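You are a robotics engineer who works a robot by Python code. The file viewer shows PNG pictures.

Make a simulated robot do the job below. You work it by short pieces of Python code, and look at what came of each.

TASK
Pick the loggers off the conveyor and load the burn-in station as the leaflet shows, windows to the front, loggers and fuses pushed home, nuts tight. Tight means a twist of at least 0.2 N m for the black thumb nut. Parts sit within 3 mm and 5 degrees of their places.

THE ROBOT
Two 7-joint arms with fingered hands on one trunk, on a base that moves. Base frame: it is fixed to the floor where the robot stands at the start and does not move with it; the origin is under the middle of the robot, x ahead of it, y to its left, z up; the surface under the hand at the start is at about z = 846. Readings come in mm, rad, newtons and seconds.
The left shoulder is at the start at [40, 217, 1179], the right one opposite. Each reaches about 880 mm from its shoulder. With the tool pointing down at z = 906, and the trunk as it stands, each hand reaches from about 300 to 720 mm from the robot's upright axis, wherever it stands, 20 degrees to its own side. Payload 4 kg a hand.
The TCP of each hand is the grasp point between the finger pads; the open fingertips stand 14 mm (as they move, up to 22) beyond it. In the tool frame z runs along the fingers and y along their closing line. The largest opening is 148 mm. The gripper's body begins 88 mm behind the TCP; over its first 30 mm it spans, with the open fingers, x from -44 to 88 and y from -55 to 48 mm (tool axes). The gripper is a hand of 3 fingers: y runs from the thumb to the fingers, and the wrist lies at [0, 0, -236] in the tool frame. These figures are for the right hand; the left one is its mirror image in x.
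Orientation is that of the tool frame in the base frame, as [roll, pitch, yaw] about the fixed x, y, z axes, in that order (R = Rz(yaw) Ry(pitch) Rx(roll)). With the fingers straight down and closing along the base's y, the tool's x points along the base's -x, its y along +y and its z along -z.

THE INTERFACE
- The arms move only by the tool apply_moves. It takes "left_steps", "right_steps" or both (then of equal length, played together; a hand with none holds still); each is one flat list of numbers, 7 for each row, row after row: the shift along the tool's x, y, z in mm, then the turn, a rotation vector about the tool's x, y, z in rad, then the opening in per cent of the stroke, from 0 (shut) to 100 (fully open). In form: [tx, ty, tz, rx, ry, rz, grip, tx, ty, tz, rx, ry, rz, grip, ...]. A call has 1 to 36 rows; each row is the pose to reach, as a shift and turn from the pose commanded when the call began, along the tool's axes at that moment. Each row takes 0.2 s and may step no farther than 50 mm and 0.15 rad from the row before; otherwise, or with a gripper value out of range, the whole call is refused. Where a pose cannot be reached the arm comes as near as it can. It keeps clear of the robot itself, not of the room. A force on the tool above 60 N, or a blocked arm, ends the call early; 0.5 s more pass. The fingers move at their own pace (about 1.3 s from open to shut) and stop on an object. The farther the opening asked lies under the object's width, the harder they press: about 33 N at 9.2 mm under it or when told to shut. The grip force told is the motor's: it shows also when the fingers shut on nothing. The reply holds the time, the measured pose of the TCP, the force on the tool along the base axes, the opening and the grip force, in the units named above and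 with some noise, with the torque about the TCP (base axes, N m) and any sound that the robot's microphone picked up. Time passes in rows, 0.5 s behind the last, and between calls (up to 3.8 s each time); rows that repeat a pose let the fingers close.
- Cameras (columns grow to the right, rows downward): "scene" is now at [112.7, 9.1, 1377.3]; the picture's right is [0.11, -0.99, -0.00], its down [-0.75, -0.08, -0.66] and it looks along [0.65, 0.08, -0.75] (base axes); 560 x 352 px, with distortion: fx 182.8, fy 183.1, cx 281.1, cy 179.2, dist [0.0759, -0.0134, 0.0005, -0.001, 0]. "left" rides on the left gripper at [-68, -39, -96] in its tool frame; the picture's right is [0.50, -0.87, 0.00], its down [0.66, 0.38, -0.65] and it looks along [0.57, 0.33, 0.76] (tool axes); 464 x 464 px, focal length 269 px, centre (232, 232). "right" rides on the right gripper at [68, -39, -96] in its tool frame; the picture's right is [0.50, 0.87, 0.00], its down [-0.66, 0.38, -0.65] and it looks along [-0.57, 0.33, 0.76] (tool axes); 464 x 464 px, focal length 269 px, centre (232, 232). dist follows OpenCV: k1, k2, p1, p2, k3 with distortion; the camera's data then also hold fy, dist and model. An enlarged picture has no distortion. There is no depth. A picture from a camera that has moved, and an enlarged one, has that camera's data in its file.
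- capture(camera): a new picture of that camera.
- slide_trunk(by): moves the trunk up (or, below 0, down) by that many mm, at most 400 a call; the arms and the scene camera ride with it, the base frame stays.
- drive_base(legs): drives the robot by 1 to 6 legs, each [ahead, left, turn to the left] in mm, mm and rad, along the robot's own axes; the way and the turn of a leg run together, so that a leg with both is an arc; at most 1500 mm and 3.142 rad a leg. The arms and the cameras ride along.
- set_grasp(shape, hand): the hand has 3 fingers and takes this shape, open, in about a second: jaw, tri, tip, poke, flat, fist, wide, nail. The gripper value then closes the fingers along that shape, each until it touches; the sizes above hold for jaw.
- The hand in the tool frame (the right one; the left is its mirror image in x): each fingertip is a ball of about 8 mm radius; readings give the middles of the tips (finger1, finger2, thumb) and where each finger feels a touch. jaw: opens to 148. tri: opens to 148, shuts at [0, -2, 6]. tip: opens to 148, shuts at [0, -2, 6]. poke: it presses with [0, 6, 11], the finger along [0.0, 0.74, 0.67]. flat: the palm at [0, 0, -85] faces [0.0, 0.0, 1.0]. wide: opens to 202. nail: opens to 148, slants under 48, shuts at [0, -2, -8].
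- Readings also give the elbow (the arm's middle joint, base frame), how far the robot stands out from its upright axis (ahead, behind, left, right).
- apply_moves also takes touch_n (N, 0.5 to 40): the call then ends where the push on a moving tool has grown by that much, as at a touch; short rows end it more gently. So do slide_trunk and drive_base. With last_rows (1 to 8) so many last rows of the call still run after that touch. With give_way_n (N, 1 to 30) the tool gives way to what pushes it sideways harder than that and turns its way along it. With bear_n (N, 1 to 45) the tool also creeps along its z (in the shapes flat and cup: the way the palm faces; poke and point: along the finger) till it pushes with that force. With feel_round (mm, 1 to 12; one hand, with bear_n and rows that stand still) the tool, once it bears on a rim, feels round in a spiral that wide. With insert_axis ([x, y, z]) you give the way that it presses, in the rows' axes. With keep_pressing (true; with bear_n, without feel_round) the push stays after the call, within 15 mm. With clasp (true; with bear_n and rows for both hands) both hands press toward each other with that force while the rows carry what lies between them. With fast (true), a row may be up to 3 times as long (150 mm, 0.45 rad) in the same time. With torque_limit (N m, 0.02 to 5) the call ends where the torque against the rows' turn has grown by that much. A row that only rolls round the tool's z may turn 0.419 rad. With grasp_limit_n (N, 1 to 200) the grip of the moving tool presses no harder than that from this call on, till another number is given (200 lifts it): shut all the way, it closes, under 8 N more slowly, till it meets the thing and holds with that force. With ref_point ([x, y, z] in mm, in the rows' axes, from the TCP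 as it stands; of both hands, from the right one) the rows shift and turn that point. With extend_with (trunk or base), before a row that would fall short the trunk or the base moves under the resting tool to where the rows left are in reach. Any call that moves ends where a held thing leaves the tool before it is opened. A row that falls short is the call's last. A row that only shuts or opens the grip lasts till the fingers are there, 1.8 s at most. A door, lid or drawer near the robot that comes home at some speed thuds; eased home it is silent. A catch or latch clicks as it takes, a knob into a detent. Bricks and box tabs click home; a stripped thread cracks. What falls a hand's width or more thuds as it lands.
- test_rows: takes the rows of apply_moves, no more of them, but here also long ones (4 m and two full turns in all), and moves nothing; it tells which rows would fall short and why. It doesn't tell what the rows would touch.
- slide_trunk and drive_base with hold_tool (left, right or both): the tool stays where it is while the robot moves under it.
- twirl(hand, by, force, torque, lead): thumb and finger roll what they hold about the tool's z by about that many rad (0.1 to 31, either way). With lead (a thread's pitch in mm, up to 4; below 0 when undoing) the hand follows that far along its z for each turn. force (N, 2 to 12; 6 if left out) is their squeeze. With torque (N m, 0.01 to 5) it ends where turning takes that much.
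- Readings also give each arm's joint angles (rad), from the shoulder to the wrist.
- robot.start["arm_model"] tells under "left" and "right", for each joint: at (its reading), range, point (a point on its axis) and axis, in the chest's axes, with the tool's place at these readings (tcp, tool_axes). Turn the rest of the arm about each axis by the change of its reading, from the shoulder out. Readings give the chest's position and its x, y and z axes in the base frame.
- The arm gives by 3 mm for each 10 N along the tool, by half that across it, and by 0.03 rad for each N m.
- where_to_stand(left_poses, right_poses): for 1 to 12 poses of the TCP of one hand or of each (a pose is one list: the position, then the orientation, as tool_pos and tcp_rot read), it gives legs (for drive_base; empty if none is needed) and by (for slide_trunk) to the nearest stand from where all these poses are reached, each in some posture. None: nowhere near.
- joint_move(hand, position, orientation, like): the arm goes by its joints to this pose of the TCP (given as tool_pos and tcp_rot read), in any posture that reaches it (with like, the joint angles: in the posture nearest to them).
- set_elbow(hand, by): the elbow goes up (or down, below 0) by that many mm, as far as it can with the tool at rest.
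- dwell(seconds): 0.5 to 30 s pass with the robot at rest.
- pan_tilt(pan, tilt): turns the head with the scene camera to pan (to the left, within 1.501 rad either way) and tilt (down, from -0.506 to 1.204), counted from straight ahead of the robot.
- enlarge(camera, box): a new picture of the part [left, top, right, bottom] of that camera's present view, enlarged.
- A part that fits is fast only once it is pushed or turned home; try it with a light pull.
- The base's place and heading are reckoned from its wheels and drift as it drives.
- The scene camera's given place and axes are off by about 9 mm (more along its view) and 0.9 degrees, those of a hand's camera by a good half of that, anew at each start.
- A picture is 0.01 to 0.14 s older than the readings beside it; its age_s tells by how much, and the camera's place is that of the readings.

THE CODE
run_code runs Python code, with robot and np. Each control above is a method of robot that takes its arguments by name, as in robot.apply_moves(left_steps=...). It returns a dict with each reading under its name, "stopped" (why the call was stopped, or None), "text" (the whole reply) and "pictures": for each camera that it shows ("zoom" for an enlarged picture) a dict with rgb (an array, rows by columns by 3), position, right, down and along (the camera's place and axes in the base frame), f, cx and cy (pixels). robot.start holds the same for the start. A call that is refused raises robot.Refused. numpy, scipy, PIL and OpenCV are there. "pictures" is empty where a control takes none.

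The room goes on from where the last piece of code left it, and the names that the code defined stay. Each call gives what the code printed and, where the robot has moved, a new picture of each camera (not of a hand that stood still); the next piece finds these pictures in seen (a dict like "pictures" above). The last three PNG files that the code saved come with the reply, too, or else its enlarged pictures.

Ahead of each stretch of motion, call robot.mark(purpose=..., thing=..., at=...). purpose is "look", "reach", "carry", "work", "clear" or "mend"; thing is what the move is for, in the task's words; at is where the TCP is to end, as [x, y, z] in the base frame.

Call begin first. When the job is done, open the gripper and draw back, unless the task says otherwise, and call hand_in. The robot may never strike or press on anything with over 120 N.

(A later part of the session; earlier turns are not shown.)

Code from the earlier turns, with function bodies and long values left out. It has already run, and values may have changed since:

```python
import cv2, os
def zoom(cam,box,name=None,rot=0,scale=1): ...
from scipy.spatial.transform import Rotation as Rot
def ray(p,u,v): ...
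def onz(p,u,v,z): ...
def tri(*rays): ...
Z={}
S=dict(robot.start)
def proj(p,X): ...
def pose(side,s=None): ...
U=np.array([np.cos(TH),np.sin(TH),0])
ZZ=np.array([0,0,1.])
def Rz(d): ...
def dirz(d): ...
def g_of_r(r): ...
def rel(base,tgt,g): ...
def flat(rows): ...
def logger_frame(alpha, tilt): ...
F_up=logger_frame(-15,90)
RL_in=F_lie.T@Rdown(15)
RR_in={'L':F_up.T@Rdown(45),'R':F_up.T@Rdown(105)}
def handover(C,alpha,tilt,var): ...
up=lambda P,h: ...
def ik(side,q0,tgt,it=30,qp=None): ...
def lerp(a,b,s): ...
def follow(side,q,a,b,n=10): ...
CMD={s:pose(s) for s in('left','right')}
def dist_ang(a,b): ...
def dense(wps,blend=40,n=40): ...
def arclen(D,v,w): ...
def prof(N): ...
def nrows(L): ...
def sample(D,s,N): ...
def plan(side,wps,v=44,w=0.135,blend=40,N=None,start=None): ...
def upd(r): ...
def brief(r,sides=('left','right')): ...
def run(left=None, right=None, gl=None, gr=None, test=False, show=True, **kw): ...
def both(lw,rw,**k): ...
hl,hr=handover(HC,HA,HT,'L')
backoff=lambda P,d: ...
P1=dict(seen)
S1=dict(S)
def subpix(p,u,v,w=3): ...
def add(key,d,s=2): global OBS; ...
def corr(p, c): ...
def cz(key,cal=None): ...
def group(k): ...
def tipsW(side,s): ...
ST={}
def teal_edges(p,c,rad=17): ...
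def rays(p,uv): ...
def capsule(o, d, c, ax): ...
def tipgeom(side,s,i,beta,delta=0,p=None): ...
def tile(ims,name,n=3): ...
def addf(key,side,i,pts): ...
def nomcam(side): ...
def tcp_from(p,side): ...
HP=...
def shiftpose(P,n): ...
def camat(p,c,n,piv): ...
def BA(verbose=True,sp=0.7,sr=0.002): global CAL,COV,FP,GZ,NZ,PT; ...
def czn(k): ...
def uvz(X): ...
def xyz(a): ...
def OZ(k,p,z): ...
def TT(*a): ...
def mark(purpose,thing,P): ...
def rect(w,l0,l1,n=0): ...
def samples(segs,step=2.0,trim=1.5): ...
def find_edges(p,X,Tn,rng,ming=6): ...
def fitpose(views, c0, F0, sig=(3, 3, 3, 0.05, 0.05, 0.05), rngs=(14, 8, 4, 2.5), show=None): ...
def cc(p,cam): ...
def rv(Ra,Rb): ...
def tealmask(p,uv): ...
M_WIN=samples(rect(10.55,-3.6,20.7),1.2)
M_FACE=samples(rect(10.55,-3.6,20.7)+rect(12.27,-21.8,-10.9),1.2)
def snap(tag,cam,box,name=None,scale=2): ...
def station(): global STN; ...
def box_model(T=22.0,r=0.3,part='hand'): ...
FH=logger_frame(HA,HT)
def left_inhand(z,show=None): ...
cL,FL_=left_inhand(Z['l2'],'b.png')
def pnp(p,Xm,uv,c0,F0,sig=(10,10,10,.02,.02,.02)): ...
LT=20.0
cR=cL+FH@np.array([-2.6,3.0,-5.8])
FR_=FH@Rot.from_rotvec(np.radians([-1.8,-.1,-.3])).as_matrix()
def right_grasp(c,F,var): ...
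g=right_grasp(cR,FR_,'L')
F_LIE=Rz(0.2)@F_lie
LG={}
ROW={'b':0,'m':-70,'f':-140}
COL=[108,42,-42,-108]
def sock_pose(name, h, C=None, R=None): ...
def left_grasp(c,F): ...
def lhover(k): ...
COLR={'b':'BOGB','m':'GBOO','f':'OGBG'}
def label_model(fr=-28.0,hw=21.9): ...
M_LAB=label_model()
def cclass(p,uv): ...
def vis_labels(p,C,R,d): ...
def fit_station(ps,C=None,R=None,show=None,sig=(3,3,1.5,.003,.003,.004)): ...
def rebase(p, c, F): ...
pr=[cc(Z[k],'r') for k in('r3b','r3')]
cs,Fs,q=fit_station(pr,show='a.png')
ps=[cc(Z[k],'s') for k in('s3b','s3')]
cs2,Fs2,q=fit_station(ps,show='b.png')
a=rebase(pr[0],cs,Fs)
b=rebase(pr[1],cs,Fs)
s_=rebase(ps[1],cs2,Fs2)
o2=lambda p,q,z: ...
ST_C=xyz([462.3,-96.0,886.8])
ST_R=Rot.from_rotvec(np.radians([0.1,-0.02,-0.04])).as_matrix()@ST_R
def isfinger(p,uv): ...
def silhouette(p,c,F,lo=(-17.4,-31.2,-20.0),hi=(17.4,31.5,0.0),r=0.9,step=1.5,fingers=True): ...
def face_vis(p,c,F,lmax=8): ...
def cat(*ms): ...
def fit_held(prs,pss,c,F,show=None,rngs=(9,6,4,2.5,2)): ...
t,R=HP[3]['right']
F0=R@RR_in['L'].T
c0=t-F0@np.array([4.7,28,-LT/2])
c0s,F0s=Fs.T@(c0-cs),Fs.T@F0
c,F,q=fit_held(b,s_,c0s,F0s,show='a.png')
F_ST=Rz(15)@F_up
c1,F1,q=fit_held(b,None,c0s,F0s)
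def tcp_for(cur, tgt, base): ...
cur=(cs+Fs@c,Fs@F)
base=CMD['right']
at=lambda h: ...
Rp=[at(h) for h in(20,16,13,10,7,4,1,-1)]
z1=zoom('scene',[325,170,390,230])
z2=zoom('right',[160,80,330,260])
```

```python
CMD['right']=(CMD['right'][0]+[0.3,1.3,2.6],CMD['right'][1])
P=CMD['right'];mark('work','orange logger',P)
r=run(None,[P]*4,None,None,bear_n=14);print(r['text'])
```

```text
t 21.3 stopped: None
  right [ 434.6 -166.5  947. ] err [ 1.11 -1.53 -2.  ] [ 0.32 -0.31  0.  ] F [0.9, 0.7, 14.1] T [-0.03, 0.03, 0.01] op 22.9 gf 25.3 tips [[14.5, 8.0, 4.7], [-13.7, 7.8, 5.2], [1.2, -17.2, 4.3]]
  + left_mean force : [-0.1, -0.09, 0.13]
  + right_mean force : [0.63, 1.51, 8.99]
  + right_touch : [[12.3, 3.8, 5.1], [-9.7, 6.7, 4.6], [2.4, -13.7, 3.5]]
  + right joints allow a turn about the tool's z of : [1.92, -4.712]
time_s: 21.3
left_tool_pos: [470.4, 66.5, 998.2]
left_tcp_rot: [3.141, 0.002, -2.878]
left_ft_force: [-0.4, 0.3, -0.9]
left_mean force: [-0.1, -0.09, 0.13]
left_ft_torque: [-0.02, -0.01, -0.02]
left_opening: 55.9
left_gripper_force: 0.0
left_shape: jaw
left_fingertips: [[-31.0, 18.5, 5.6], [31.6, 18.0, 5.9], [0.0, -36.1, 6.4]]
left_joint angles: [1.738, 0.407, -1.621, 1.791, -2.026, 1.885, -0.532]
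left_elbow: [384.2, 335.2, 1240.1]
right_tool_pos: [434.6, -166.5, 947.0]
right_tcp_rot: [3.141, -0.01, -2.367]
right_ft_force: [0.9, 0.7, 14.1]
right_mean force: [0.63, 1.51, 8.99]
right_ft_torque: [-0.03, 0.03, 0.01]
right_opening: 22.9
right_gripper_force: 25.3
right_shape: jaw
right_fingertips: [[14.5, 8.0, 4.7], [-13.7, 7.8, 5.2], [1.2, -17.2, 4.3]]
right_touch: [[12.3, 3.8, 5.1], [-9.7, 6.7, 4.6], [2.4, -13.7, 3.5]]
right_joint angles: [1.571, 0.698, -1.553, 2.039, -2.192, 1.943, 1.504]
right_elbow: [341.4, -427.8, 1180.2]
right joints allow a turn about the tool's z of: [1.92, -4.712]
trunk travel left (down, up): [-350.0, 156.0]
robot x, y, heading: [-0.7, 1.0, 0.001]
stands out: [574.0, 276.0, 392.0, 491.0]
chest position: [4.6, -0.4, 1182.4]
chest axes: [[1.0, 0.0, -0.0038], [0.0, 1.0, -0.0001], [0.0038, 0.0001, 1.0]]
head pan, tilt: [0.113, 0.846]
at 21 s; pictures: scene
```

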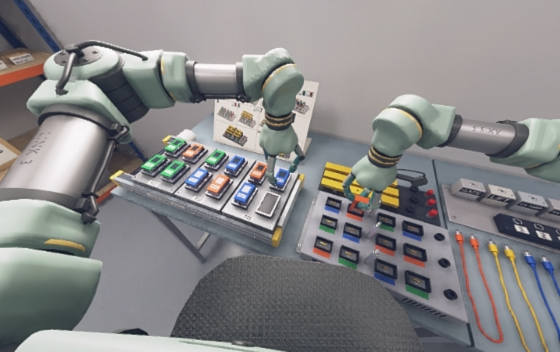

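```python
def measure_held(name,var,show=None,guess=None,scene=True):
    zr=zoom('right',[150,60,330,270]);zw=zoom('right',[0,0,464,300]) if var=='R' else zoom('right',[190,0,464,270])
    pr=[cc(zw,'r'),cc(zr,'r')];cs,Fs,q1=fit_station(pr)
    t,R=tcp_from(zr,'right');F0=R@RR_in[var].T;c0=t-F0@np.array([4.9 if var=='L' else -4.9,29.5,-LT/2])
    if guess is not None: c0,F0=t+R@guess[0],R@guess[1]
    s_=None;q2=None
    if scene:
        u,v=proj(cc(robot.capture(camera='scene')['pictures']['scene'],'s'),c0-F0[:,1]*10)[0]
        ps=[cc(zoom('scene',[300,175,450,305]),'s'),cc(zoom('scene',[u-35,v-28,u+35,v+32]),'s')];cs2,Fs2,q2=fit_station(ps,ST_C+1.5*U);s_=rebase(ps[1],cs2,Fs2)
    c,F,q=fit_held(rebase(pr[1],cs,Fs),s_,Fs.T@(c0-cs),Fs.T@F0,show=show)
    bot=c+F@[0,-31.2,-10]-[ROW[name[0]],COL[int(name[1])],0]
    cw,Fw=cs+Fs@c,Fs@F
    print(name,'fits',q1,q2,q,'\n foot',bot,'tilt',rv(F,F_ST),'in hand',F0.T@(cw-c0),rv(F0.T@Fw,np.eye(3)),'station',uvz(cs))
    return dict(cur=(cw,Fw),cs=cs,Fs=Fs,tcp=(t,R),bot=bot,q=q,inh=(R.T@(cw-t),R.T@Fw))
m=measure_held('b1','L')
P=CMD['right'];Rp=[up(P,h) for h in(1,2,3,3.8,4.5,4.5,4.5)]
mark('work','orange logger',Rp[-1]);r=run(None,Rp,None,None,touch_n=5)
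m=measure_held('b1','L',show='a.png')
```

```text
b1 fits (0.17, 99, 102) (0.11, 313, 315) (0.3, 154, 205) 
 foot [-0.48  0.65  1.48] tilt [0.24 0.46 0.12] in hand [-0.64  1.32 -0.12] [-0.17 -0.9   1.03] station [461.86 -96.2  887.27]
t 22.9 stopped: None
  right [ 434.6 -166.7  947.4] err [ 0.  -0.2 -4.1] [-0.04  0.2   0.11] F [1.2, 3.3, 5.7] T [-0.01, 0.04, -0.04] op 22.9 gf 25.3 tips [[14.5, 8.0, 4.7], [-13.7, 7.8, 5.2], [1.2, -17.2, 4.3]]
  + left_mean force : [0.58, -0.02, 0.15]
  + right_mean force : [1.02, 2.65, 5.57]
  + right_touch : [[12.3, 4.4, 4.4], [-10.1, 6.1, 5.7], [2.1, -12.7, 4.4]]
  + right joints allow a turn about the tool's z of : [1.92, -4.712]
b1 fits (0.16, 100, 103) (0.09, 313, 314) (0.34, 171, 213) 
 foot [-0.07  0.28  1.16] tilt [ 0.41  0.12 -0.11] in hand [-0.81  0.57 -0.32] [ 0.35 -0.59  1.23] station [462.86 -96.11 887.07]
at 23 s; pictures: scene, a.png
```

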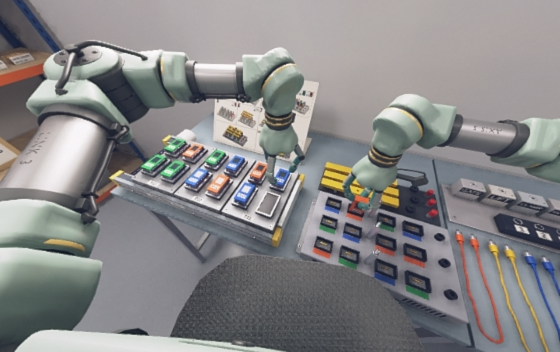

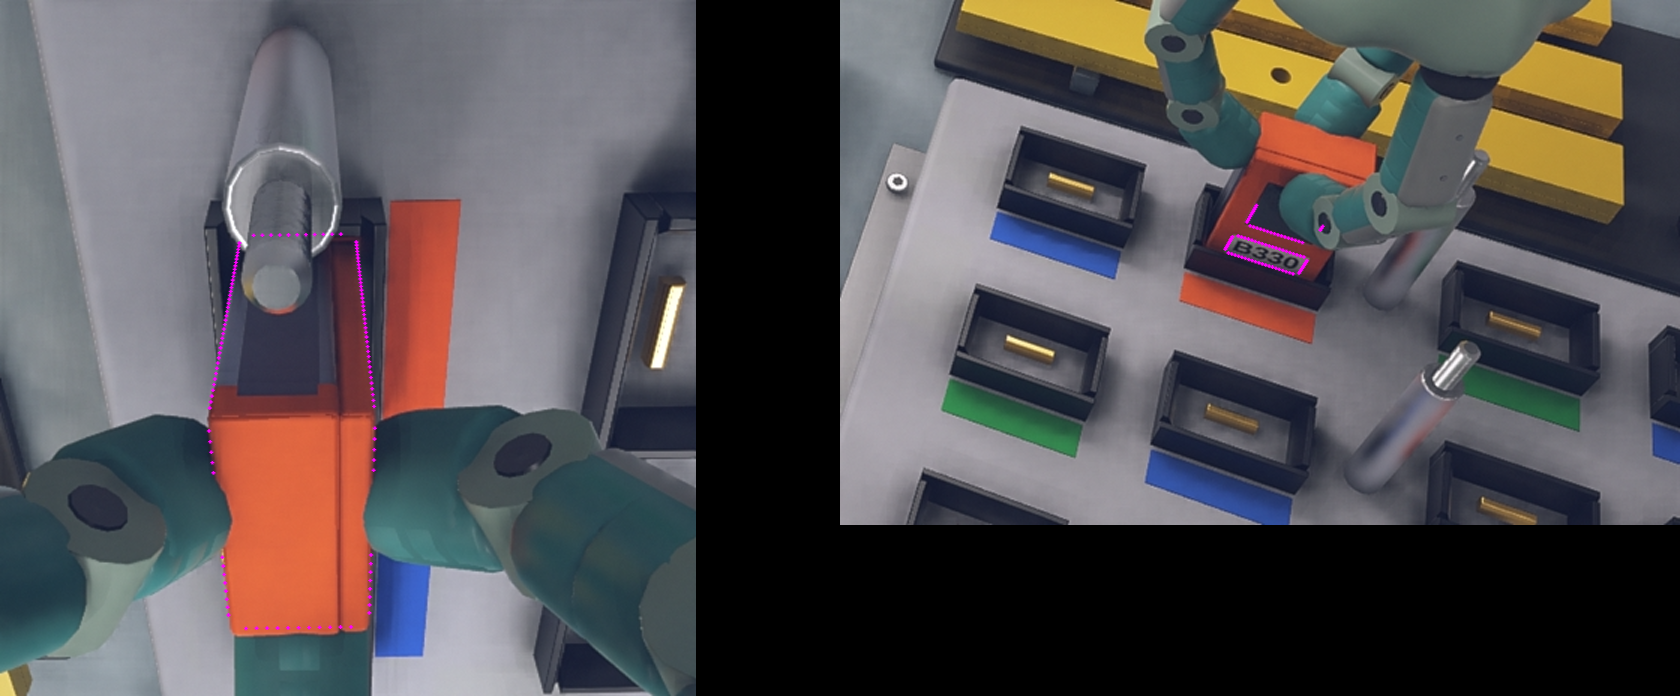

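```python
CMD['right']=(np.array([434.1,-167.5,944.5]),CMD['right'][1])
P=CMD['right'];Rp=[up(P,h) for h in(2,4,5.2,5.2,5.2)]
mark('work','orange logger',Rp[-1]);r=run(None,Rp,None,None)
m=measure_held('b1','L')
```

```text
t 24.0 stopped: None
  right [ 434.5 -168.   949.3] err [ 0.4 -0.5 -0.4] [0.04 0.36 0.17] F [1.7, 4.4, -0.5] T [0.08, 0.01, 0.04] op 22.6 gf 24.9 tips [[13.7, 7.7, 4.9], [-13.7, 7.8, 5.2], [1.2, -17.2, 4.3]]
  + left_mean force : [0.08, -0.14, 0.01]
  + right_mean force : [2.36, 3.37, 0.29]
  + right_touch : [[12.0, 3.8, 4.8], [-9.4, 6.2, 4.7], [1.8, -13.5, 4.1]]
  + right joints allow a turn about the tool's z of : [1.92, -4.712]
b1 fits (0.16, 98, 103) (0.11, 307, 310) (0.37, 178, 212) 
 foot [-0.1   0.22  1.23] tilt [ 0.3   0.12 -0.09] in hand [-0.59 -0.01 -0.4 ] [ 0.53 -0.58  1.18] station [461.94 -96.21 886.29]
at 24 s; pictures: scene, 108_zoom.png, 110_zoom.png, 111_zoom.png
```

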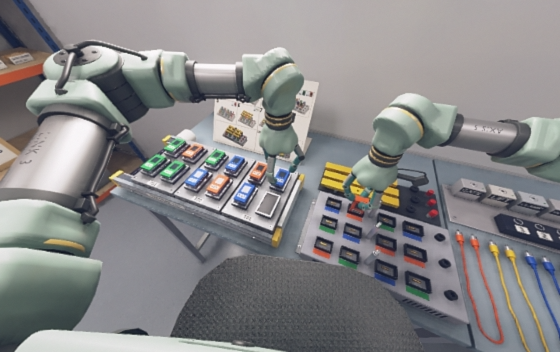

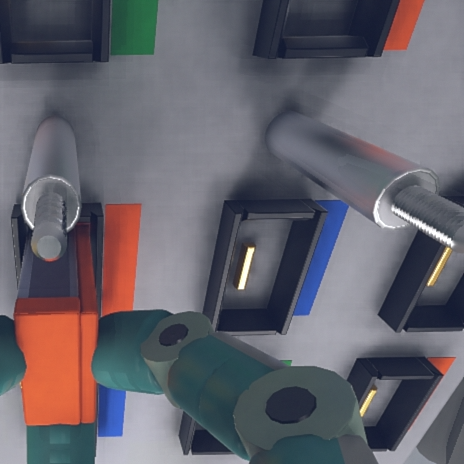

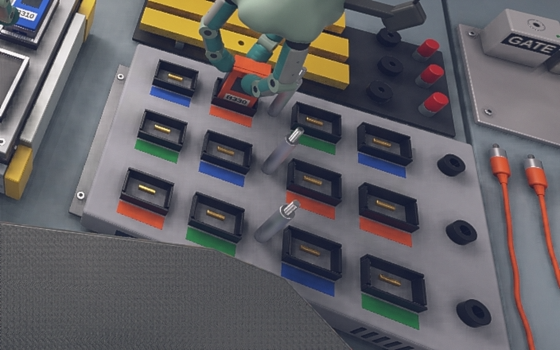

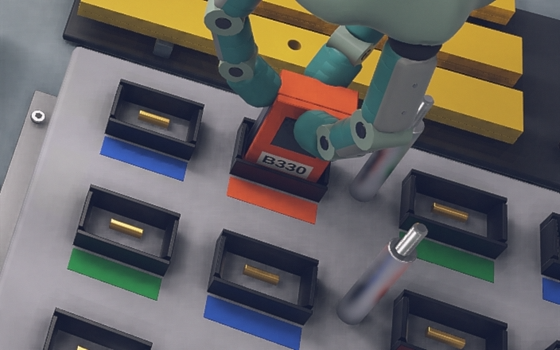

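```python
CMD['right']=(np.array([434.0,-168.6,949.4]),CMD['right'][1])
P=CMD['right'];T_=(P[0]+[0.4,0.8,3.2],P[1]);Rp=[lerp(P,T_,.5),T_,T_,T_]
mark('work','orange logger',Rp[-1]);r=run(None,Rp,None,None)
m=measure_held('b1','L',show='a.png')
```

```text
t 25.0 stopped: None
  right [ 434.  -167.6  955.4] err [-0.4  0.2  2.8] [ 0.05  0.45 -0.  ] F [-0.2, 0.8, 0.2] T [0.03, -0.02, 0.02] op 22.7 gf 17.2 tips [[14.4, 7.7, 6.1], [-13.7, 7.8, 5.2], [0.3, -17.9, 5.0]]
  + left_mean force : [-0.06, 0.26, 0.19]
  + right_mean force : [0.07, 0.98, 0.02]
  + right_touch : [[12.3, 4.2, 5.6], [-10.2, 5.1, 5.2], [2.8, -14.2, 5.8]]
  + right joints allow a turn about the tool's z of : [1.92, -4.538]
  + heard : pop
b1 fits (0.17, 102, 104) (0.1, 313, 315) (0.28, 179, 212) 
 foot [-0.35 -0.79  6.75] tilt [ 0.29  0.   -0.11] in hand [-0.75 -0.07 -0.76] [ 0.61 -0.65  1.11] station [462.85 -95.12 887.89]
at 25 s; pictures: scene, right, a.png
```

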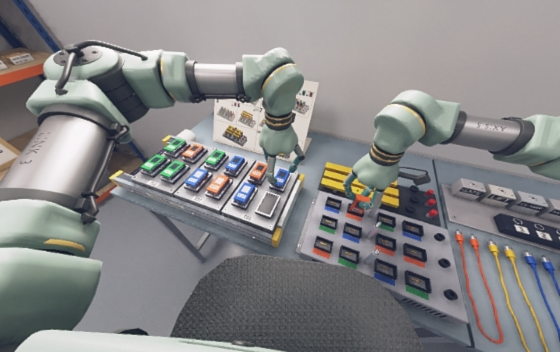

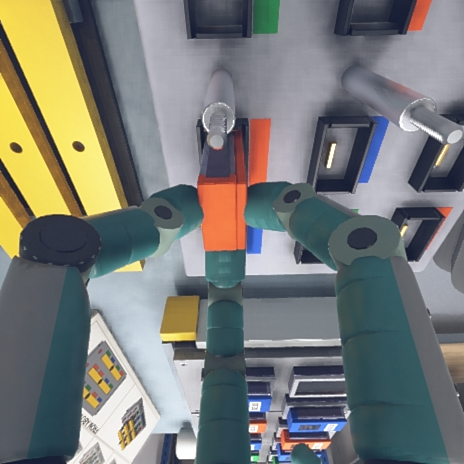

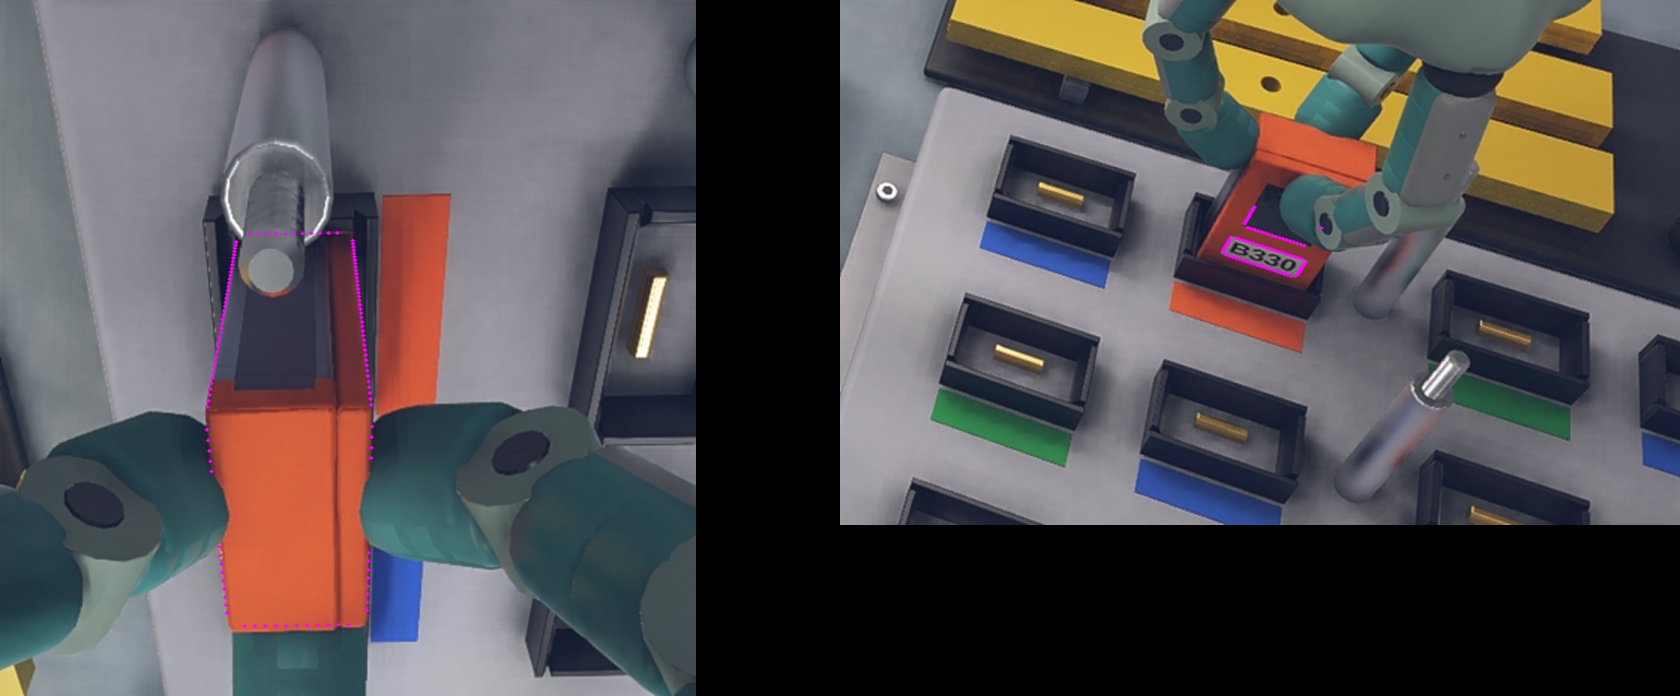

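```python
CMD['right']=(np.array([434.0,-167.6,955.4]),CMD['right'][1])
P=CMD['right'];T_=(P[0]+[0.4,0.9,-12],P[1]);Rp=[(P[0]+[0.4,0.9,-h],P[1]) for h in(3,5.5,8,10,12,13)]
mark('mend','orange logger',Rp[-1]);r=run(None,Rp,None,None,touch_n=12)
m=measure_held('b1','L',show='a.png')
```

```text
t 26.9 stopped: stopped in row 6 (right hand): the force on the tool changed by as much as was asked; the commanded pose now lies on the row's line, as far along as the tool got
  right [ 434.4 -165.9  947.9] err [0.  0.8 5.5] [-0.08  0.49  0.05] F [-3.3, 0.2, 2.3] T [0.0, 0.07, -0.02] op 23.4 gf 25.1 tips [[14.4, 7.7, 6.1], [-13.7, 7.8, 5.2], [-0.2, -17.1, 4.4]]
  + right_touch : [[13.9, 3.7, 4.8], [-9.2, 5.1, 5.6], [2.3, -13.5, 4.1]]
  + right joints allow a turn about the tool's z of : [1.92, -4.712]
  + heard : snap
  + stopped in row 6 (right hand) : the force on the tool changed by as much as was asked; the commanded pose now lies on the row's line, as far along as the tool got
b1 fits (0.17, 100, 103) (0.1, 323, 323) (0.36, 178, 212) 
 foot [-0.04  0.04  1.16] tilt [-0.16  0.16  0.07] in hand [-1.4   0.68 -0.37] [ 0.61 -0.82  0.83] station [463.1  -95.67 887.85]
at 27 s; pictures: scene, right, a.png
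```

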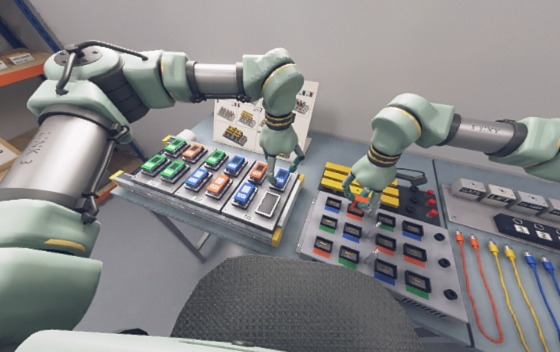

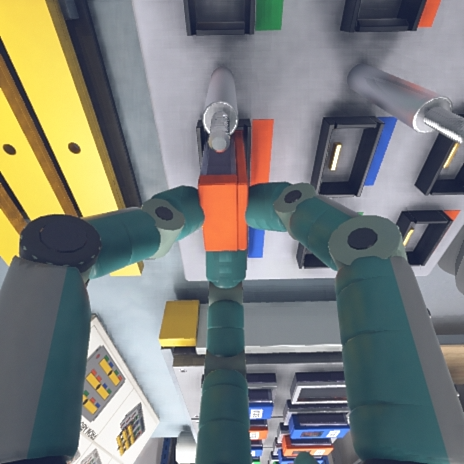

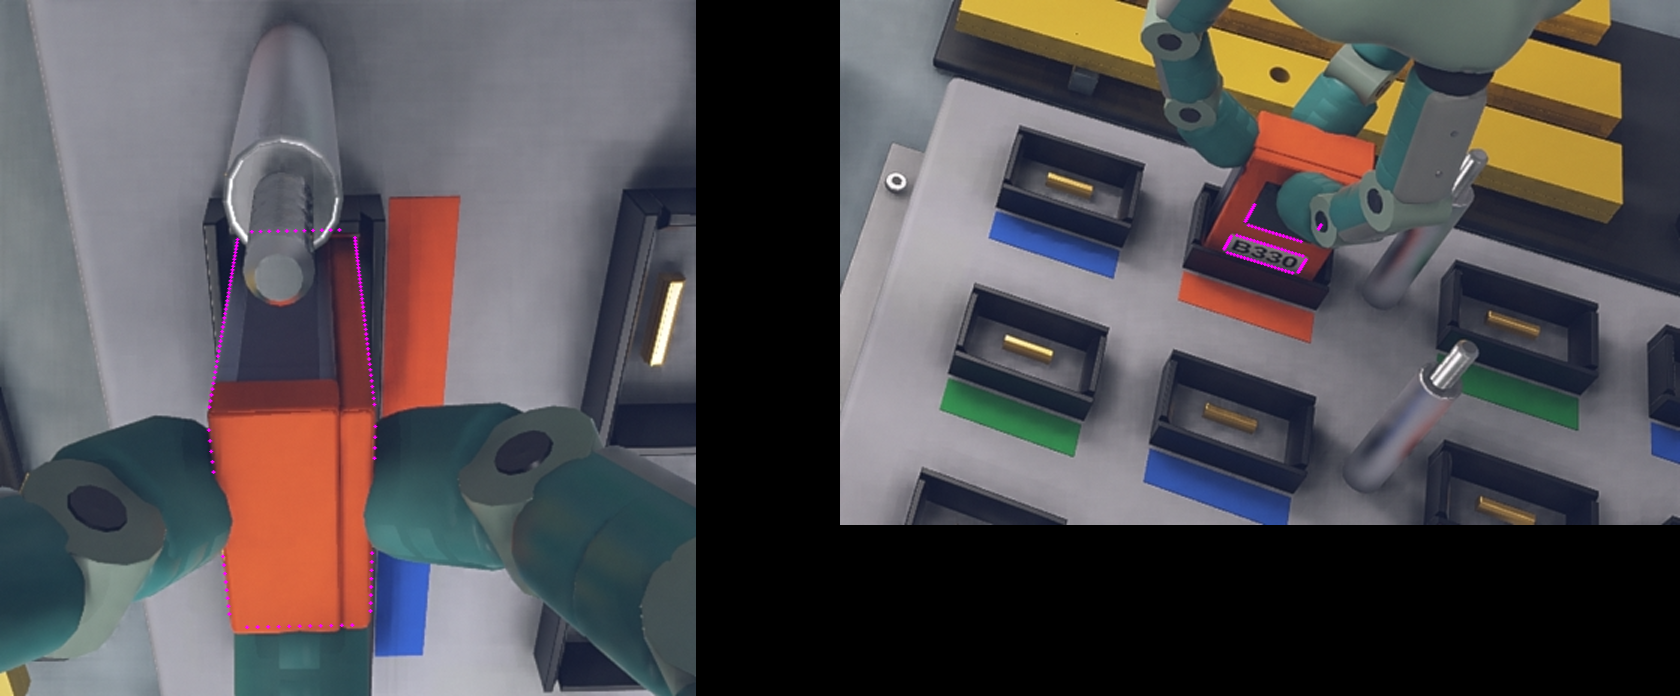

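```python
CMD['right']=(pose('right')[0],Rp[-1][1])
P=CMD['right'];Rp=[up(P,h) for h in(.8,1.5,2.1,2.7,3.2,3.7,4.2)]
mark('work','orange logger',Rp[-1]);r=run(None,Rp,None,None,touch_n=2)
m=measure_held('b1','L',show='a.png')
```

```text
t 29.0 stopped: None
  right [ 434.8 -165.8  951.8] err [ 0.4  0.1 -0.3] [-0.04  0.36  0.11] F [0.1, 0.6, -0.3] T [0.02, 0.02, 0.04] op 22.5 gf 16.9 tips [[14.4, 7.7, 6.1], [-13.9, 8.3, 6.0], [0.5, -17.7, 4.8]]
  + right_touch : [[12.2, 3.7, 4.4], [-9.2, 4.5, 5.9], [2.1, -13.5, 5.2]]
  + right joints allow a turn about the tool's z of : [1.92, -4.712]
  + heard : pop
b1 fits (0.19, 104, 105) (0.11, 311, 311) (0.32, 174, 211) 
 foot [ 0.34 -0.64  4.52] tilt [-1.34 -0.21 -0.5 ] in hand [-1.4  -0.01 -0.76] [ 0.78 -0.28 -0.52] station [462.4  -95.19 888.12]
at 29 s; pictures: scene, right, a.png
```

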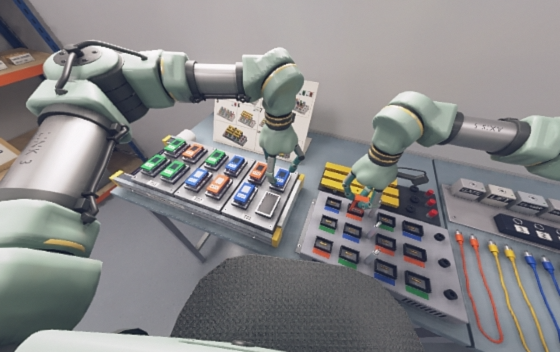

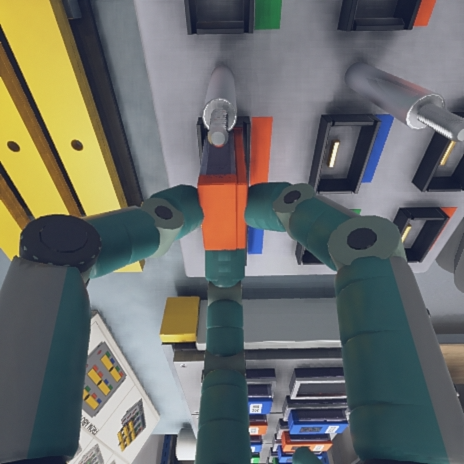

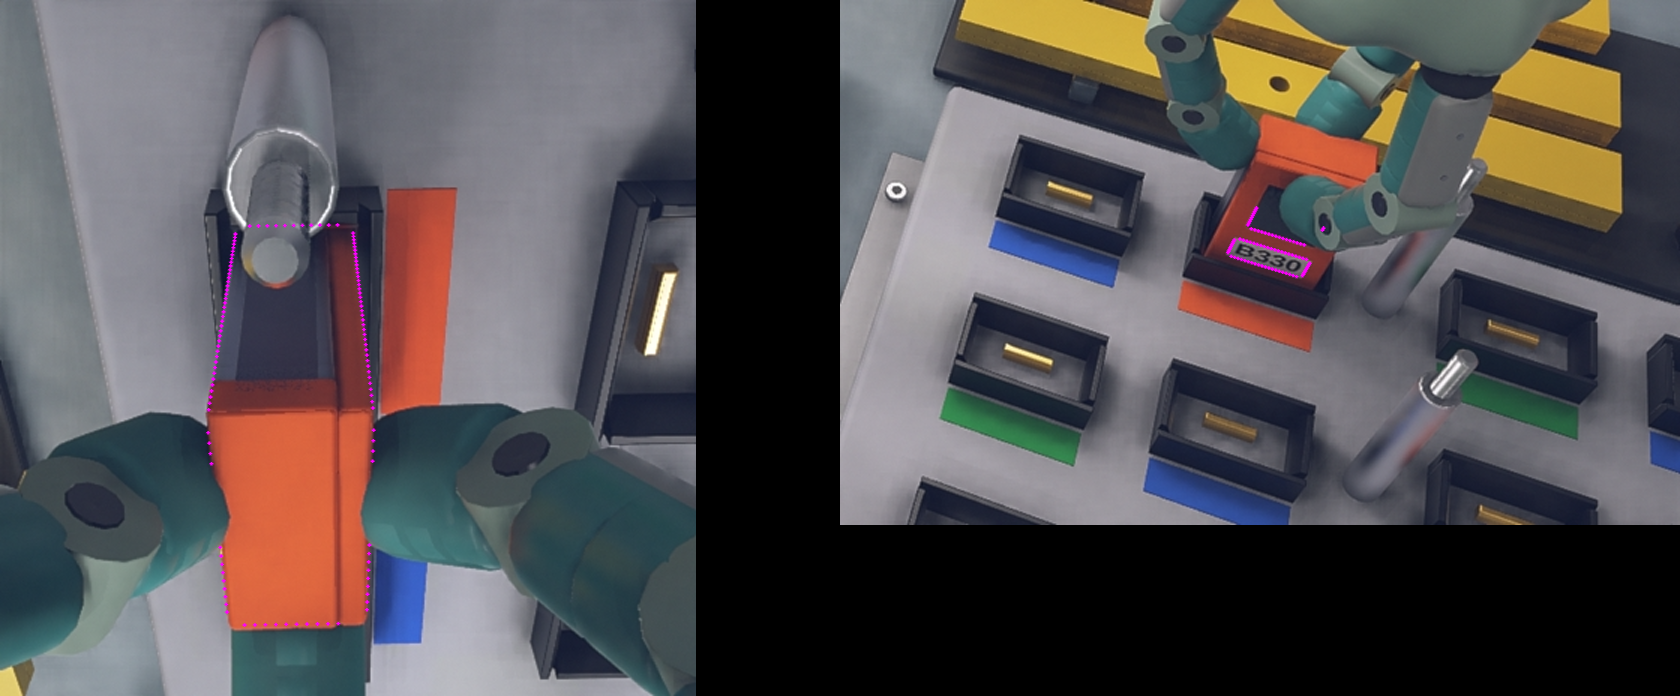

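```python
print('shoulder',tri(ray(b,361/2+.25,103/2+.25),ray(s_,800/2+.25,399/2+.25)), 'm',[o2(a,(714,341),z_) for z_ in(60,62,64)], [o2(a,(811,398),z_) for z_ in(81,82,83)])
CMD['right']=(np.array([434.6,-165.9,952.0]),CMD['right'][1])
P=CMD['right'];Rp=[(P[0]+[0.3,-0.3,-h],P[1]) for h in(3,6,9,11.5,14,16,16,16)]
mark('mend','orange logger',Rp[-1]);r=run(None,Rp,None,None)
m=measure_held('b1','L',show='a.png')
```

```text
shoulder (array([-0.26, -0.34, 63.47]), [0.30146700980149466, 0.3014670098014611]) m [array([-72.6 ,   1.06,  60.  ]), array([-71.41,   0.54,  62.  ]), array([-70.22,   0.02,  64.  ])] [array([-72.58,   1.16,  81.  ]), array([-71.86,   0.84,  82.  ]), array([-71.14,   0.53,  83.  ])]
t 30.7 stopped: None
  right [ 435.6 -163.7  945.3] err [0.7 2.5 9.3] [ 0.03 -0.13  0.17] F [0.5, 0.7, 20.8] T [-0.06, 0.05, 0.04] op 24.4 gf 25.1 tips [[12.9, 9.7, 4.0], [-11.3, 6.8, 3.1], [0.0, -16.9, 4.2]]
  + left_mean force : [-0.32, 0.48, -0.06]
  + right_mean force : [0.69, 1.33, 20.88]
  + right_touch : [[10.9, 6.3, 4.1], [-8.6, 4.8, 2.8], [1.6, -12.9, 4.0]]
  + right joints allow a turn about the tool's z of : [1.92, -4.712]
  + heard : snap
b1 fits (0.17, 102, 102) (0.11, 316, 316) (0.26, 162, 214) 
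 foot [-0.1   0.49  1.19] tilt [ 0.45  0.07 -0.35] in hand [-3.36  3.67  0.36] [-0.05 -0.33  1.29] station [462.49 -95.02 886.83]
at 31 s; pictures: scene, right, a.png
```

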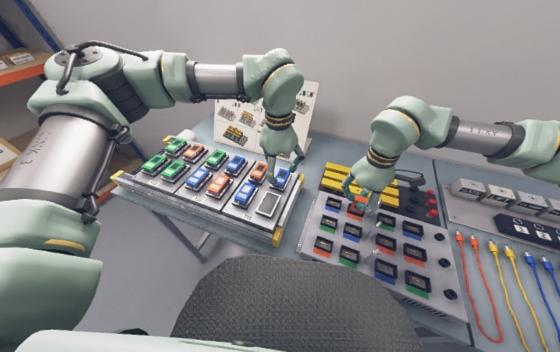

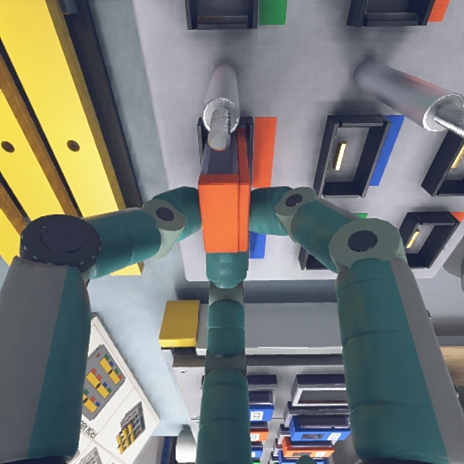

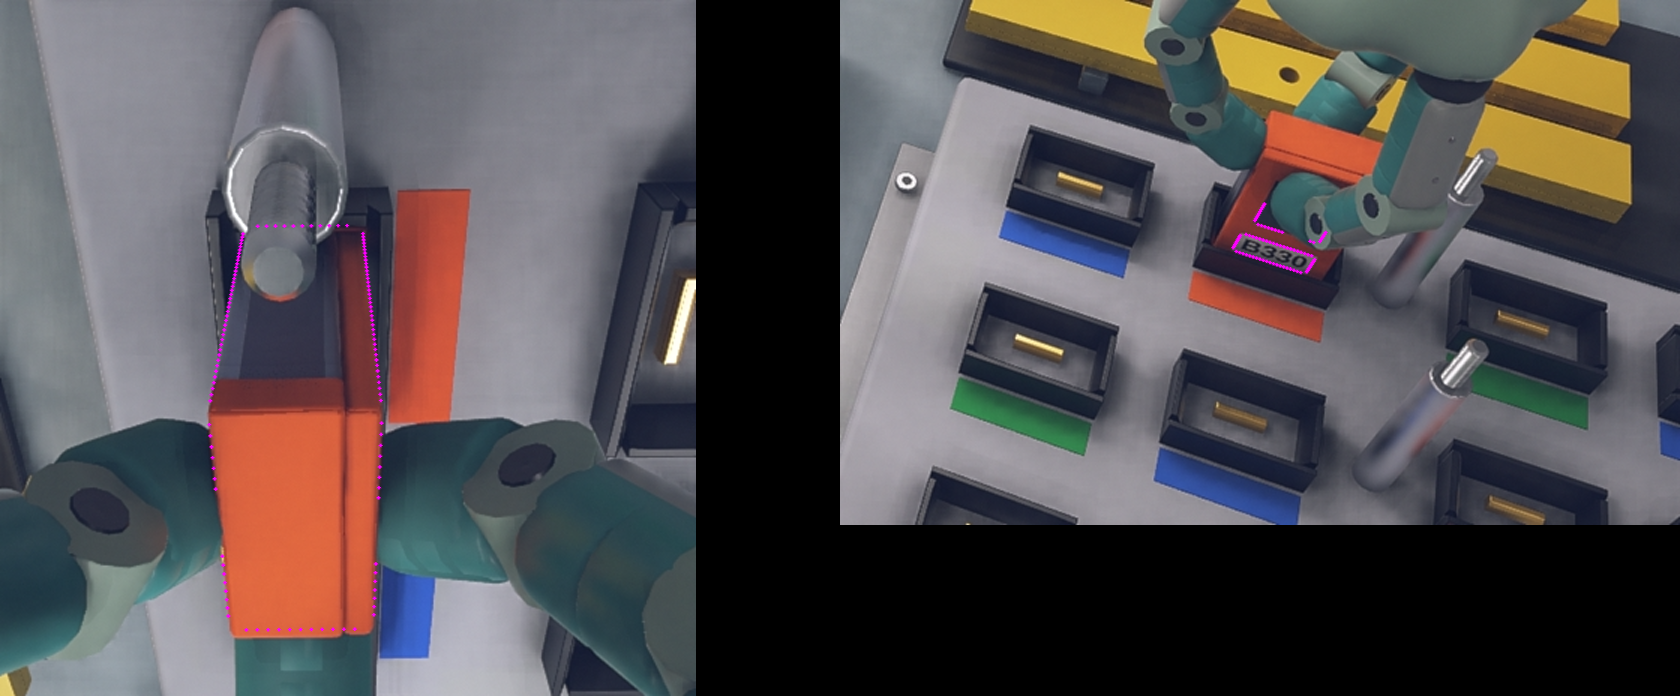

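```python
t,R=shiftpose(HP[1]['right'],NZ[('r',1)])
for n,A_,B_ in(('thumb distal',('r1b',(38,422)),('s1r',(410,634))),):
    X,e=tri(ray(czn(A_[0]),*(np.array(A_[1])/2)),ray(czn(B_[0]),*(np.array(B_[1])/2)));print(n,R.T@(X-t),e)
Z['r1n']=P1['right'];ST['r1n']=(1,S1)
X,e=tri(ray(czn('r1n'),28,232),ray(czn('s1r'),519/2,601/2));print('thumb mid',R.T@(X-t),e)
t,R=HP[3]['right']
for n,key,q in(('thumb distal r17','r3',(47,680)),):
    o,d=ray(cc(Z[key],'r'),q[0]/2,q[1]/2);o=R.T@(o-t);d=R.T@d;print(n,o+d*(8.5-o[0])/d[0])
pn=cc(robot.capture(camera='right')['pictures']['right'],'r');t,R=tcp_from(robot.capture(camera='right')['pictures']['right'],'right')
o,d=ray(pn,58,235);o=R.T@(o-t);d=R.T@d;print('thumb mid r17',o+d*(10.5-o[0])/d[0])
def locate_lying(k,show=None):
    z=zoom('left',[165,45,305,215]);p=cc(z,'l');t,R=tcp_from(z,'left')
    c,F,q=fitpose([(p,M_WIN)],LG[k]+[0,0,1],F_LIE,sig=(4,4,1,.003,.003,.03),rngs=(20,10,4))
    c,F,q=fitpose([(p,M_FACE)],c,F,sig=(2,2,2,.003,.003,.03),rngs=(2.5,2),show=show)
    print(k,q,'found',uvz(c),'off',uvz(c-LG[k]),rv(F,F_LIE),'tcp',t,'reading',S['left_tool_pos'])
    return c,F,(t,R)
c,F,tl=locate_lying('c0b','a.png')
```

```text
thumb distal [  8.32 -38.08 -17.11] [0.23084401906973898, 0.23084401906984023]
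thumb mid [  9.45 -56.32 -46.41] [1.2484427110777114, 1.2484427110777203]
thumb distal r17 [  8.5  -28.92 -17.11]
thumb mid r17 [ 10.5  -51.66 -44.34]
c0b (0.15, 130, 132) found [457.26 186.82 959.76] off [2.38 0.86 3.76] [-0.34 -1.17 -0.04] tcp [470.9   67.98 999.53] reading [469.8, 66.6, 999.4]
at 31 s; pictures: a.png
```

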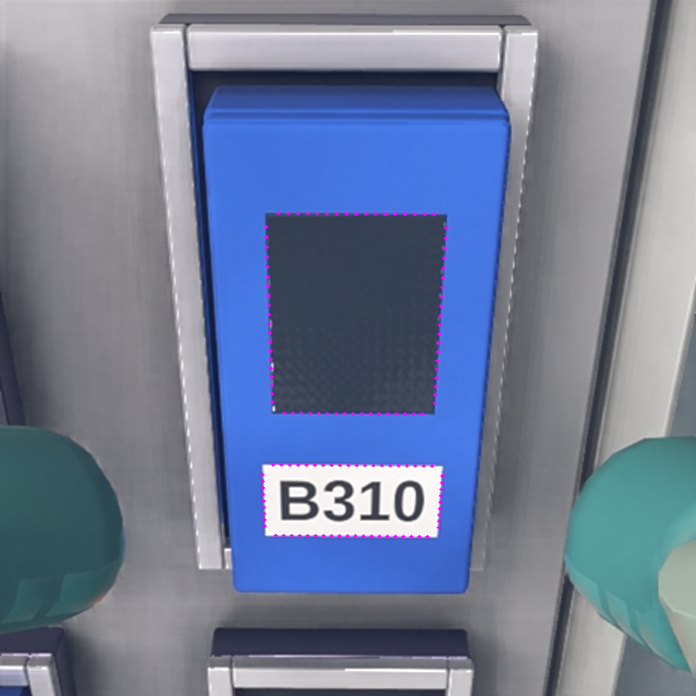

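```python
def hand_caps(side,P,r):
    t,R=P;out=[]
    for az in(30,150,270):
        e=dirz(az);pts=[e*r+5.8*ZZ,e*(r*.8+15.3)-17*ZZ,e*(.42*r+44.4)-45*ZZ,e*33-88*ZZ]
        for (a,b),rad in zip(zip(pts,pts[1:]),(9.5,10,11)):
            out+=[np.r_[t+R@(a+(b-a)*s),rad] for s in(0,.25,.5,.75)]
    out+=[np.r_[t+R@[0,0,z],rad] for z,rad in((-115,48),(-150,42),(-190,42),(-236,48))]
    o,M=nomcam(side);out+=[np.r_[t+R@(o-M[:,2]*d),16] for d in(5,18,30)]
    return np.array(out)
def box_dist(Sp,c,F,lo,hi):
    x=(Sp[:,:3]-c)@F;return (np.linalg.norm(np.maximum(0,np.maximum(np.array(lo)-x,x-np.array(hi))),axis=1)-Sp[:,3]).min()
def sph_dist(A,B): return (np.linalg.norm(A[:,None,:3]-B[None,:,:3],axis=2)-A[:,None,3]-B[None,:,3]).min()
LLO,LHI=(-17.5,-31.5,-20),(17.5,31.5,0)
def logger_sph(c,F): return np.array([np.r_[c+F@[w,l,n],2] for w in(-15.5,0,15.5) for l in np.linspace(-29.5,29.5,5) for n in(-2,-18)])
FILLED=['b1'];LYING=set(LG)
def studs(): return np.array([np.r_[ST_C+ST_R@[u,0,z],6 if z<64 else 3.2] for u in(0,-70,-140) for z in np.arange(6,82,4)])
def station_clear(Sp,skip=()):
    d=[sph_dist(Sp,studs())]+[box_dist(Sp,*sock_pose(n,1.2),LLO,LHI) for n in FILLED if n not in skip]
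    return min(d)
def sync(side,t,k=0.5):
    meas=(t+pose(side)[0])/2;CMD[side]=(CMD[side][0]+k*(meas-CMD[side][0]),CMD[side][1]);return meas
def left_target(c,F,tl):
    meas=sync('left',tl[0]);yaw=rv(F,F_LIE)[2];F=Rz(yaw)@F_LIE
    return c-F@np.array([0.5,18.3,2.6])+(meas-tl[0]),F@RL_in
gL=left_target(c,F,tl);print(gL[0],uvz(gL[0]),CMD['left'][0])
P=CMD['right']
Rp=[up(P,4),up(P,7.5),up(P,8),up(P,8),up(P,8)];gr=[0,0,g_of_r(28)]
Rp+=plan('right',[up(P,45)],v=16,start=Rp[-1])
Lp=plan('left',[gL],v=9,N=len(Rp)-1)
print(len(Lp),len(Rp))
mark('reach','blue logger',gL)
r=run(Lp+[gL,gL],Rp,[g_of_r(36)]*len(Lp)+[0,0],gr)
```

```text
[471.66  65.62 957.1 ] [438.61 185.46 957.1 ] [470.95  66.69 999.89]
8 9
t 33.3 stopped: None
  left [470.9  64.9 955.9] err [-0.76 -0.72 -1.2 ] [ 0.06 -0.1  -0.06] F [-0.5, -0.4, -0.4] T [-0.01, 0.01, -0.02] op 38.1 gf 0.1 tips [[-26.4, 16.5, 5.7], [20.8, 10.6, 5.9], [0.5, -29.7, 6.2]]
  right [ 436.5 -165.6  981.4] err [1.6 0.6 0.4] [-0.12  0.28 -0.  ] F [0.3, -0.3, 0.1] T [0.01, 0.0, -0.01] op 40.7 gf 0.1 tips [[24.4, 14.5, 5.7], [-23.7, 13.1, 5.2], [0.2, -28.0, 5.4]]
  + left_touch : [[-21.9, 9.0, 5.8], [14.8, 8.0, 6.5], None]
  + left joints allow a turn about the tool's z of : [2.618, -4.014]
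  + right joints allow a turn about the tool's z of : [2.094, -4.538]
at 33 s; pictures: scene, right, left
```

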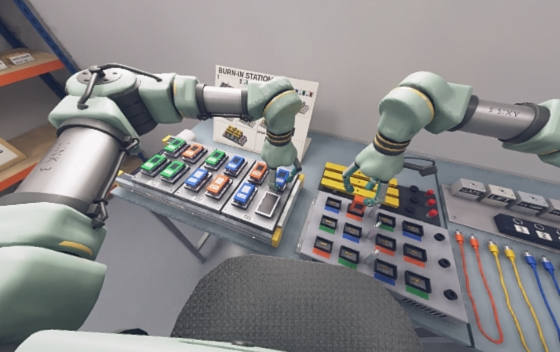

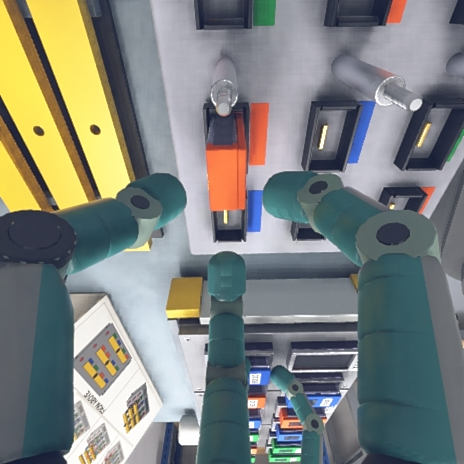

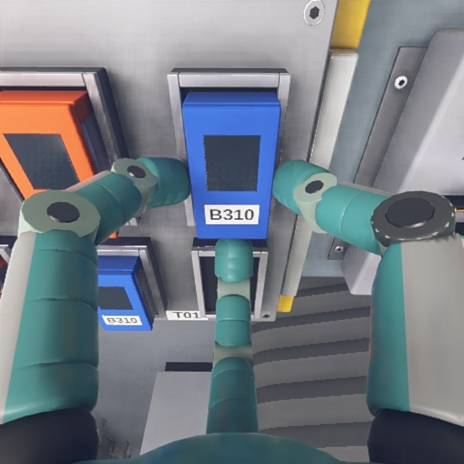

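```python
GRV={'L':g,'R':None}
cR0,FR0=cR.copy(),FR_.copy()
def pre_pose(var): return backoff(right_grasp(cR0,FR0,var),36)
def right_return(var):
    P=CMD['right'];pr=pre_pose(var)
    return [(np.r_[P[0][:2],max(P[0][2]+5,1030)],P[1]),pr]
Rp=plan('right',right_return('L'),blend=35)
print(len(Rp),[round(station_clear(hand_caps('right',p_,28))) for p_ in Rp])
mark('reach','blue logger',Rp[-1])
r=run([CMD['left']],Rp,0,g_of_r(28))
```

```text
11 [32, 57, 73, 80, 86, 94, 102, 111, 121, 128, 131]
t 36.0 stopped: None
  left [470.9  64.9 955.8] err [-0.76 -0.72 -1.3 ] [ 0.06 -0.1  -0.06] F [-0.6, -0.2, 0.0] T [0.02, 0.02, -0.03] op 36.5 gf 15.0 tips [[-22.5, 14.1, 5.2], [16.1, 8.5, 4.1], [0.1, -26.0, 4.4]]
  right [ 499.2  -91.3 1095.7] err [ 0.93  1.21 -1.28] [-0.18  0.3  -0.08] F [-0.1, -0.2, 0.6] T [-0.01, -0.04, 0.02] op 40.7 gf 0.1 tips [[24.4, 14.5, 5.7], [-23.7, 13.1, 5.2], [0.2, -28.0, 5.4]]
  + left_touch : [[-22.1, 9.8, 4.7], [12.3, 6.8, 5.1], [-3.3, -20.6, 4.7]]
  + left joints allow a turn about the tool's z of : [2.618, -4.014]
  + right joints allow a turn about the tool's z of : [1.222, -4.712]
at 36 s; pictures: scene, right
```

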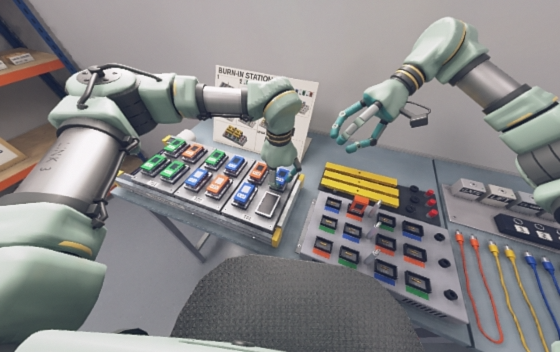

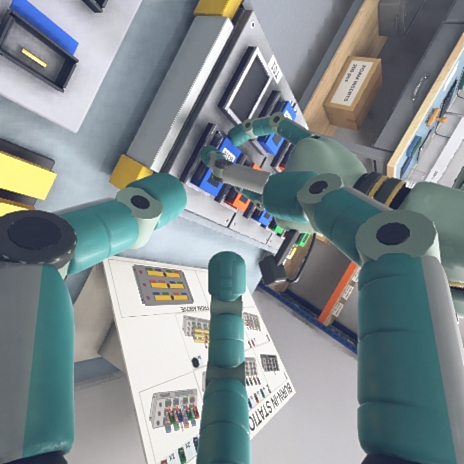

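```python
DISC=cR0-cL   # the right camera's reading less the left one's, at the handover
def held_left(P): 
    F=P[1]@RL_in.T;return P[0]+F@np.array([0.5,19.,1.5]),F
def left_carry_path():
    P=CMD['left'];return [up(P,22),up(P,60),hl]
def check_lr(Lp,Rp,rl=28,rr=28):
    n=max(len(Lp),len(Rp));d=[]
    for i in range(n):
        a=Lp[min(i,len(Lp)-1)];b_=Rp[min(i,len(Rp)-1)];H=hand_caps('right',b_,rr)
        d.append(round(min(sph_dist(hand_caps('left',a,rl),H),box_dist(H,*held_left(a),LLO,LHI))))
    return d
def lift_then(side,P0,h0,wps,blend=40,v0=12,N=None):
    first=[up(P0,h0*.3),up(P0,h0)]
    D=dense([first[-1]]+wps,blend);s=arclen(D,44,.135);n=max((N or 0)-2,nrows(s[-1]))
    return first+sample(D,s,n)
def measure_handover(var,show='a.png'):
    zl=zoom('left',[140,70,330,290]);cL_,FL2=left_inhand(zl)
    c0=cL_+DISC;F0=Rot.from_rotvec(FH@np.radians([-.4,0,-.1])).as_matrix()@FL2
    p0=cc(robot.capture(camera='right')['pictures']['right'],'r');u,v=proj(p0,c0+F0@[0,12,-10])[0]
    zr=zoom('right',[u-70,v-80,u+70,v+70]);p=cc(zr,'r');c,F=c0,F0
    for rng in(9,6,4,2.5,2):
        c,F,q=fitpose([(p,silhouette(p,c,F))],c,F,sig=(.6,.6,2,.004,.004,.004),rngs=(rng,),show=show if rng==2 else None)
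    print('right sees',q,'shift from guess',FH.T@(c-c0),rv(FH.T@F,FH.T@F0),'from usual',FH.T@(c-cR0),rv(FH.T@F,np.eye(3)))
    return c,F,tcp_from(zr,'right'),c0,q
P=CMD['left'];Lp=lift_then('left',P,14,[up(P,65),hl])
print(len(Lp),check_lr(Lp,[CMD['right']]))
mark('carry','blue logger',hl);r=run(Lp,None,0)
mh=measure_handover('L')
```

```text
13 [92, 91, 90, 76, 66, 56, 50, 47, 47, 41, 30, 25, 24]
t 39.0 stopped: None
  left [ 459.7  -30.5 1042.7] err [-0.05  1.74 -2.35] [ 0.26  0.03 -0.  ] F [-0.2, 0.2, -0.7] T [-0.01, -0.01, 0.02] op 36.1 gf 15.1 tips [[-22.5, 14.1, 5.2], [16.4, 9.8, 5.1], [0.1, -26.0, 4.4]]
  + left_touch : [[-21.2, 10.6, 5.1], [10.7, 7.2, 5.3], [-2.9, -21.6, 4.5]]
  + left joints allow a turn about the tool's z of : [3.665, -4.363]
left sees (0.11, 132, 132) in hand [ 1.17 21.33  2.44] [-0.69  0.05  0.12] world [ 467.06  -42.26 1060.28]
right sees (0.16, 67, 84) shift from guess [-1.33  5.32 -0.14] [-0.97  0.34  2.42] from usual [-0.78  4.19 -2.08] [-1.37  0.37  2.83]
at 39 s; pictures: scene, left, a.png
```

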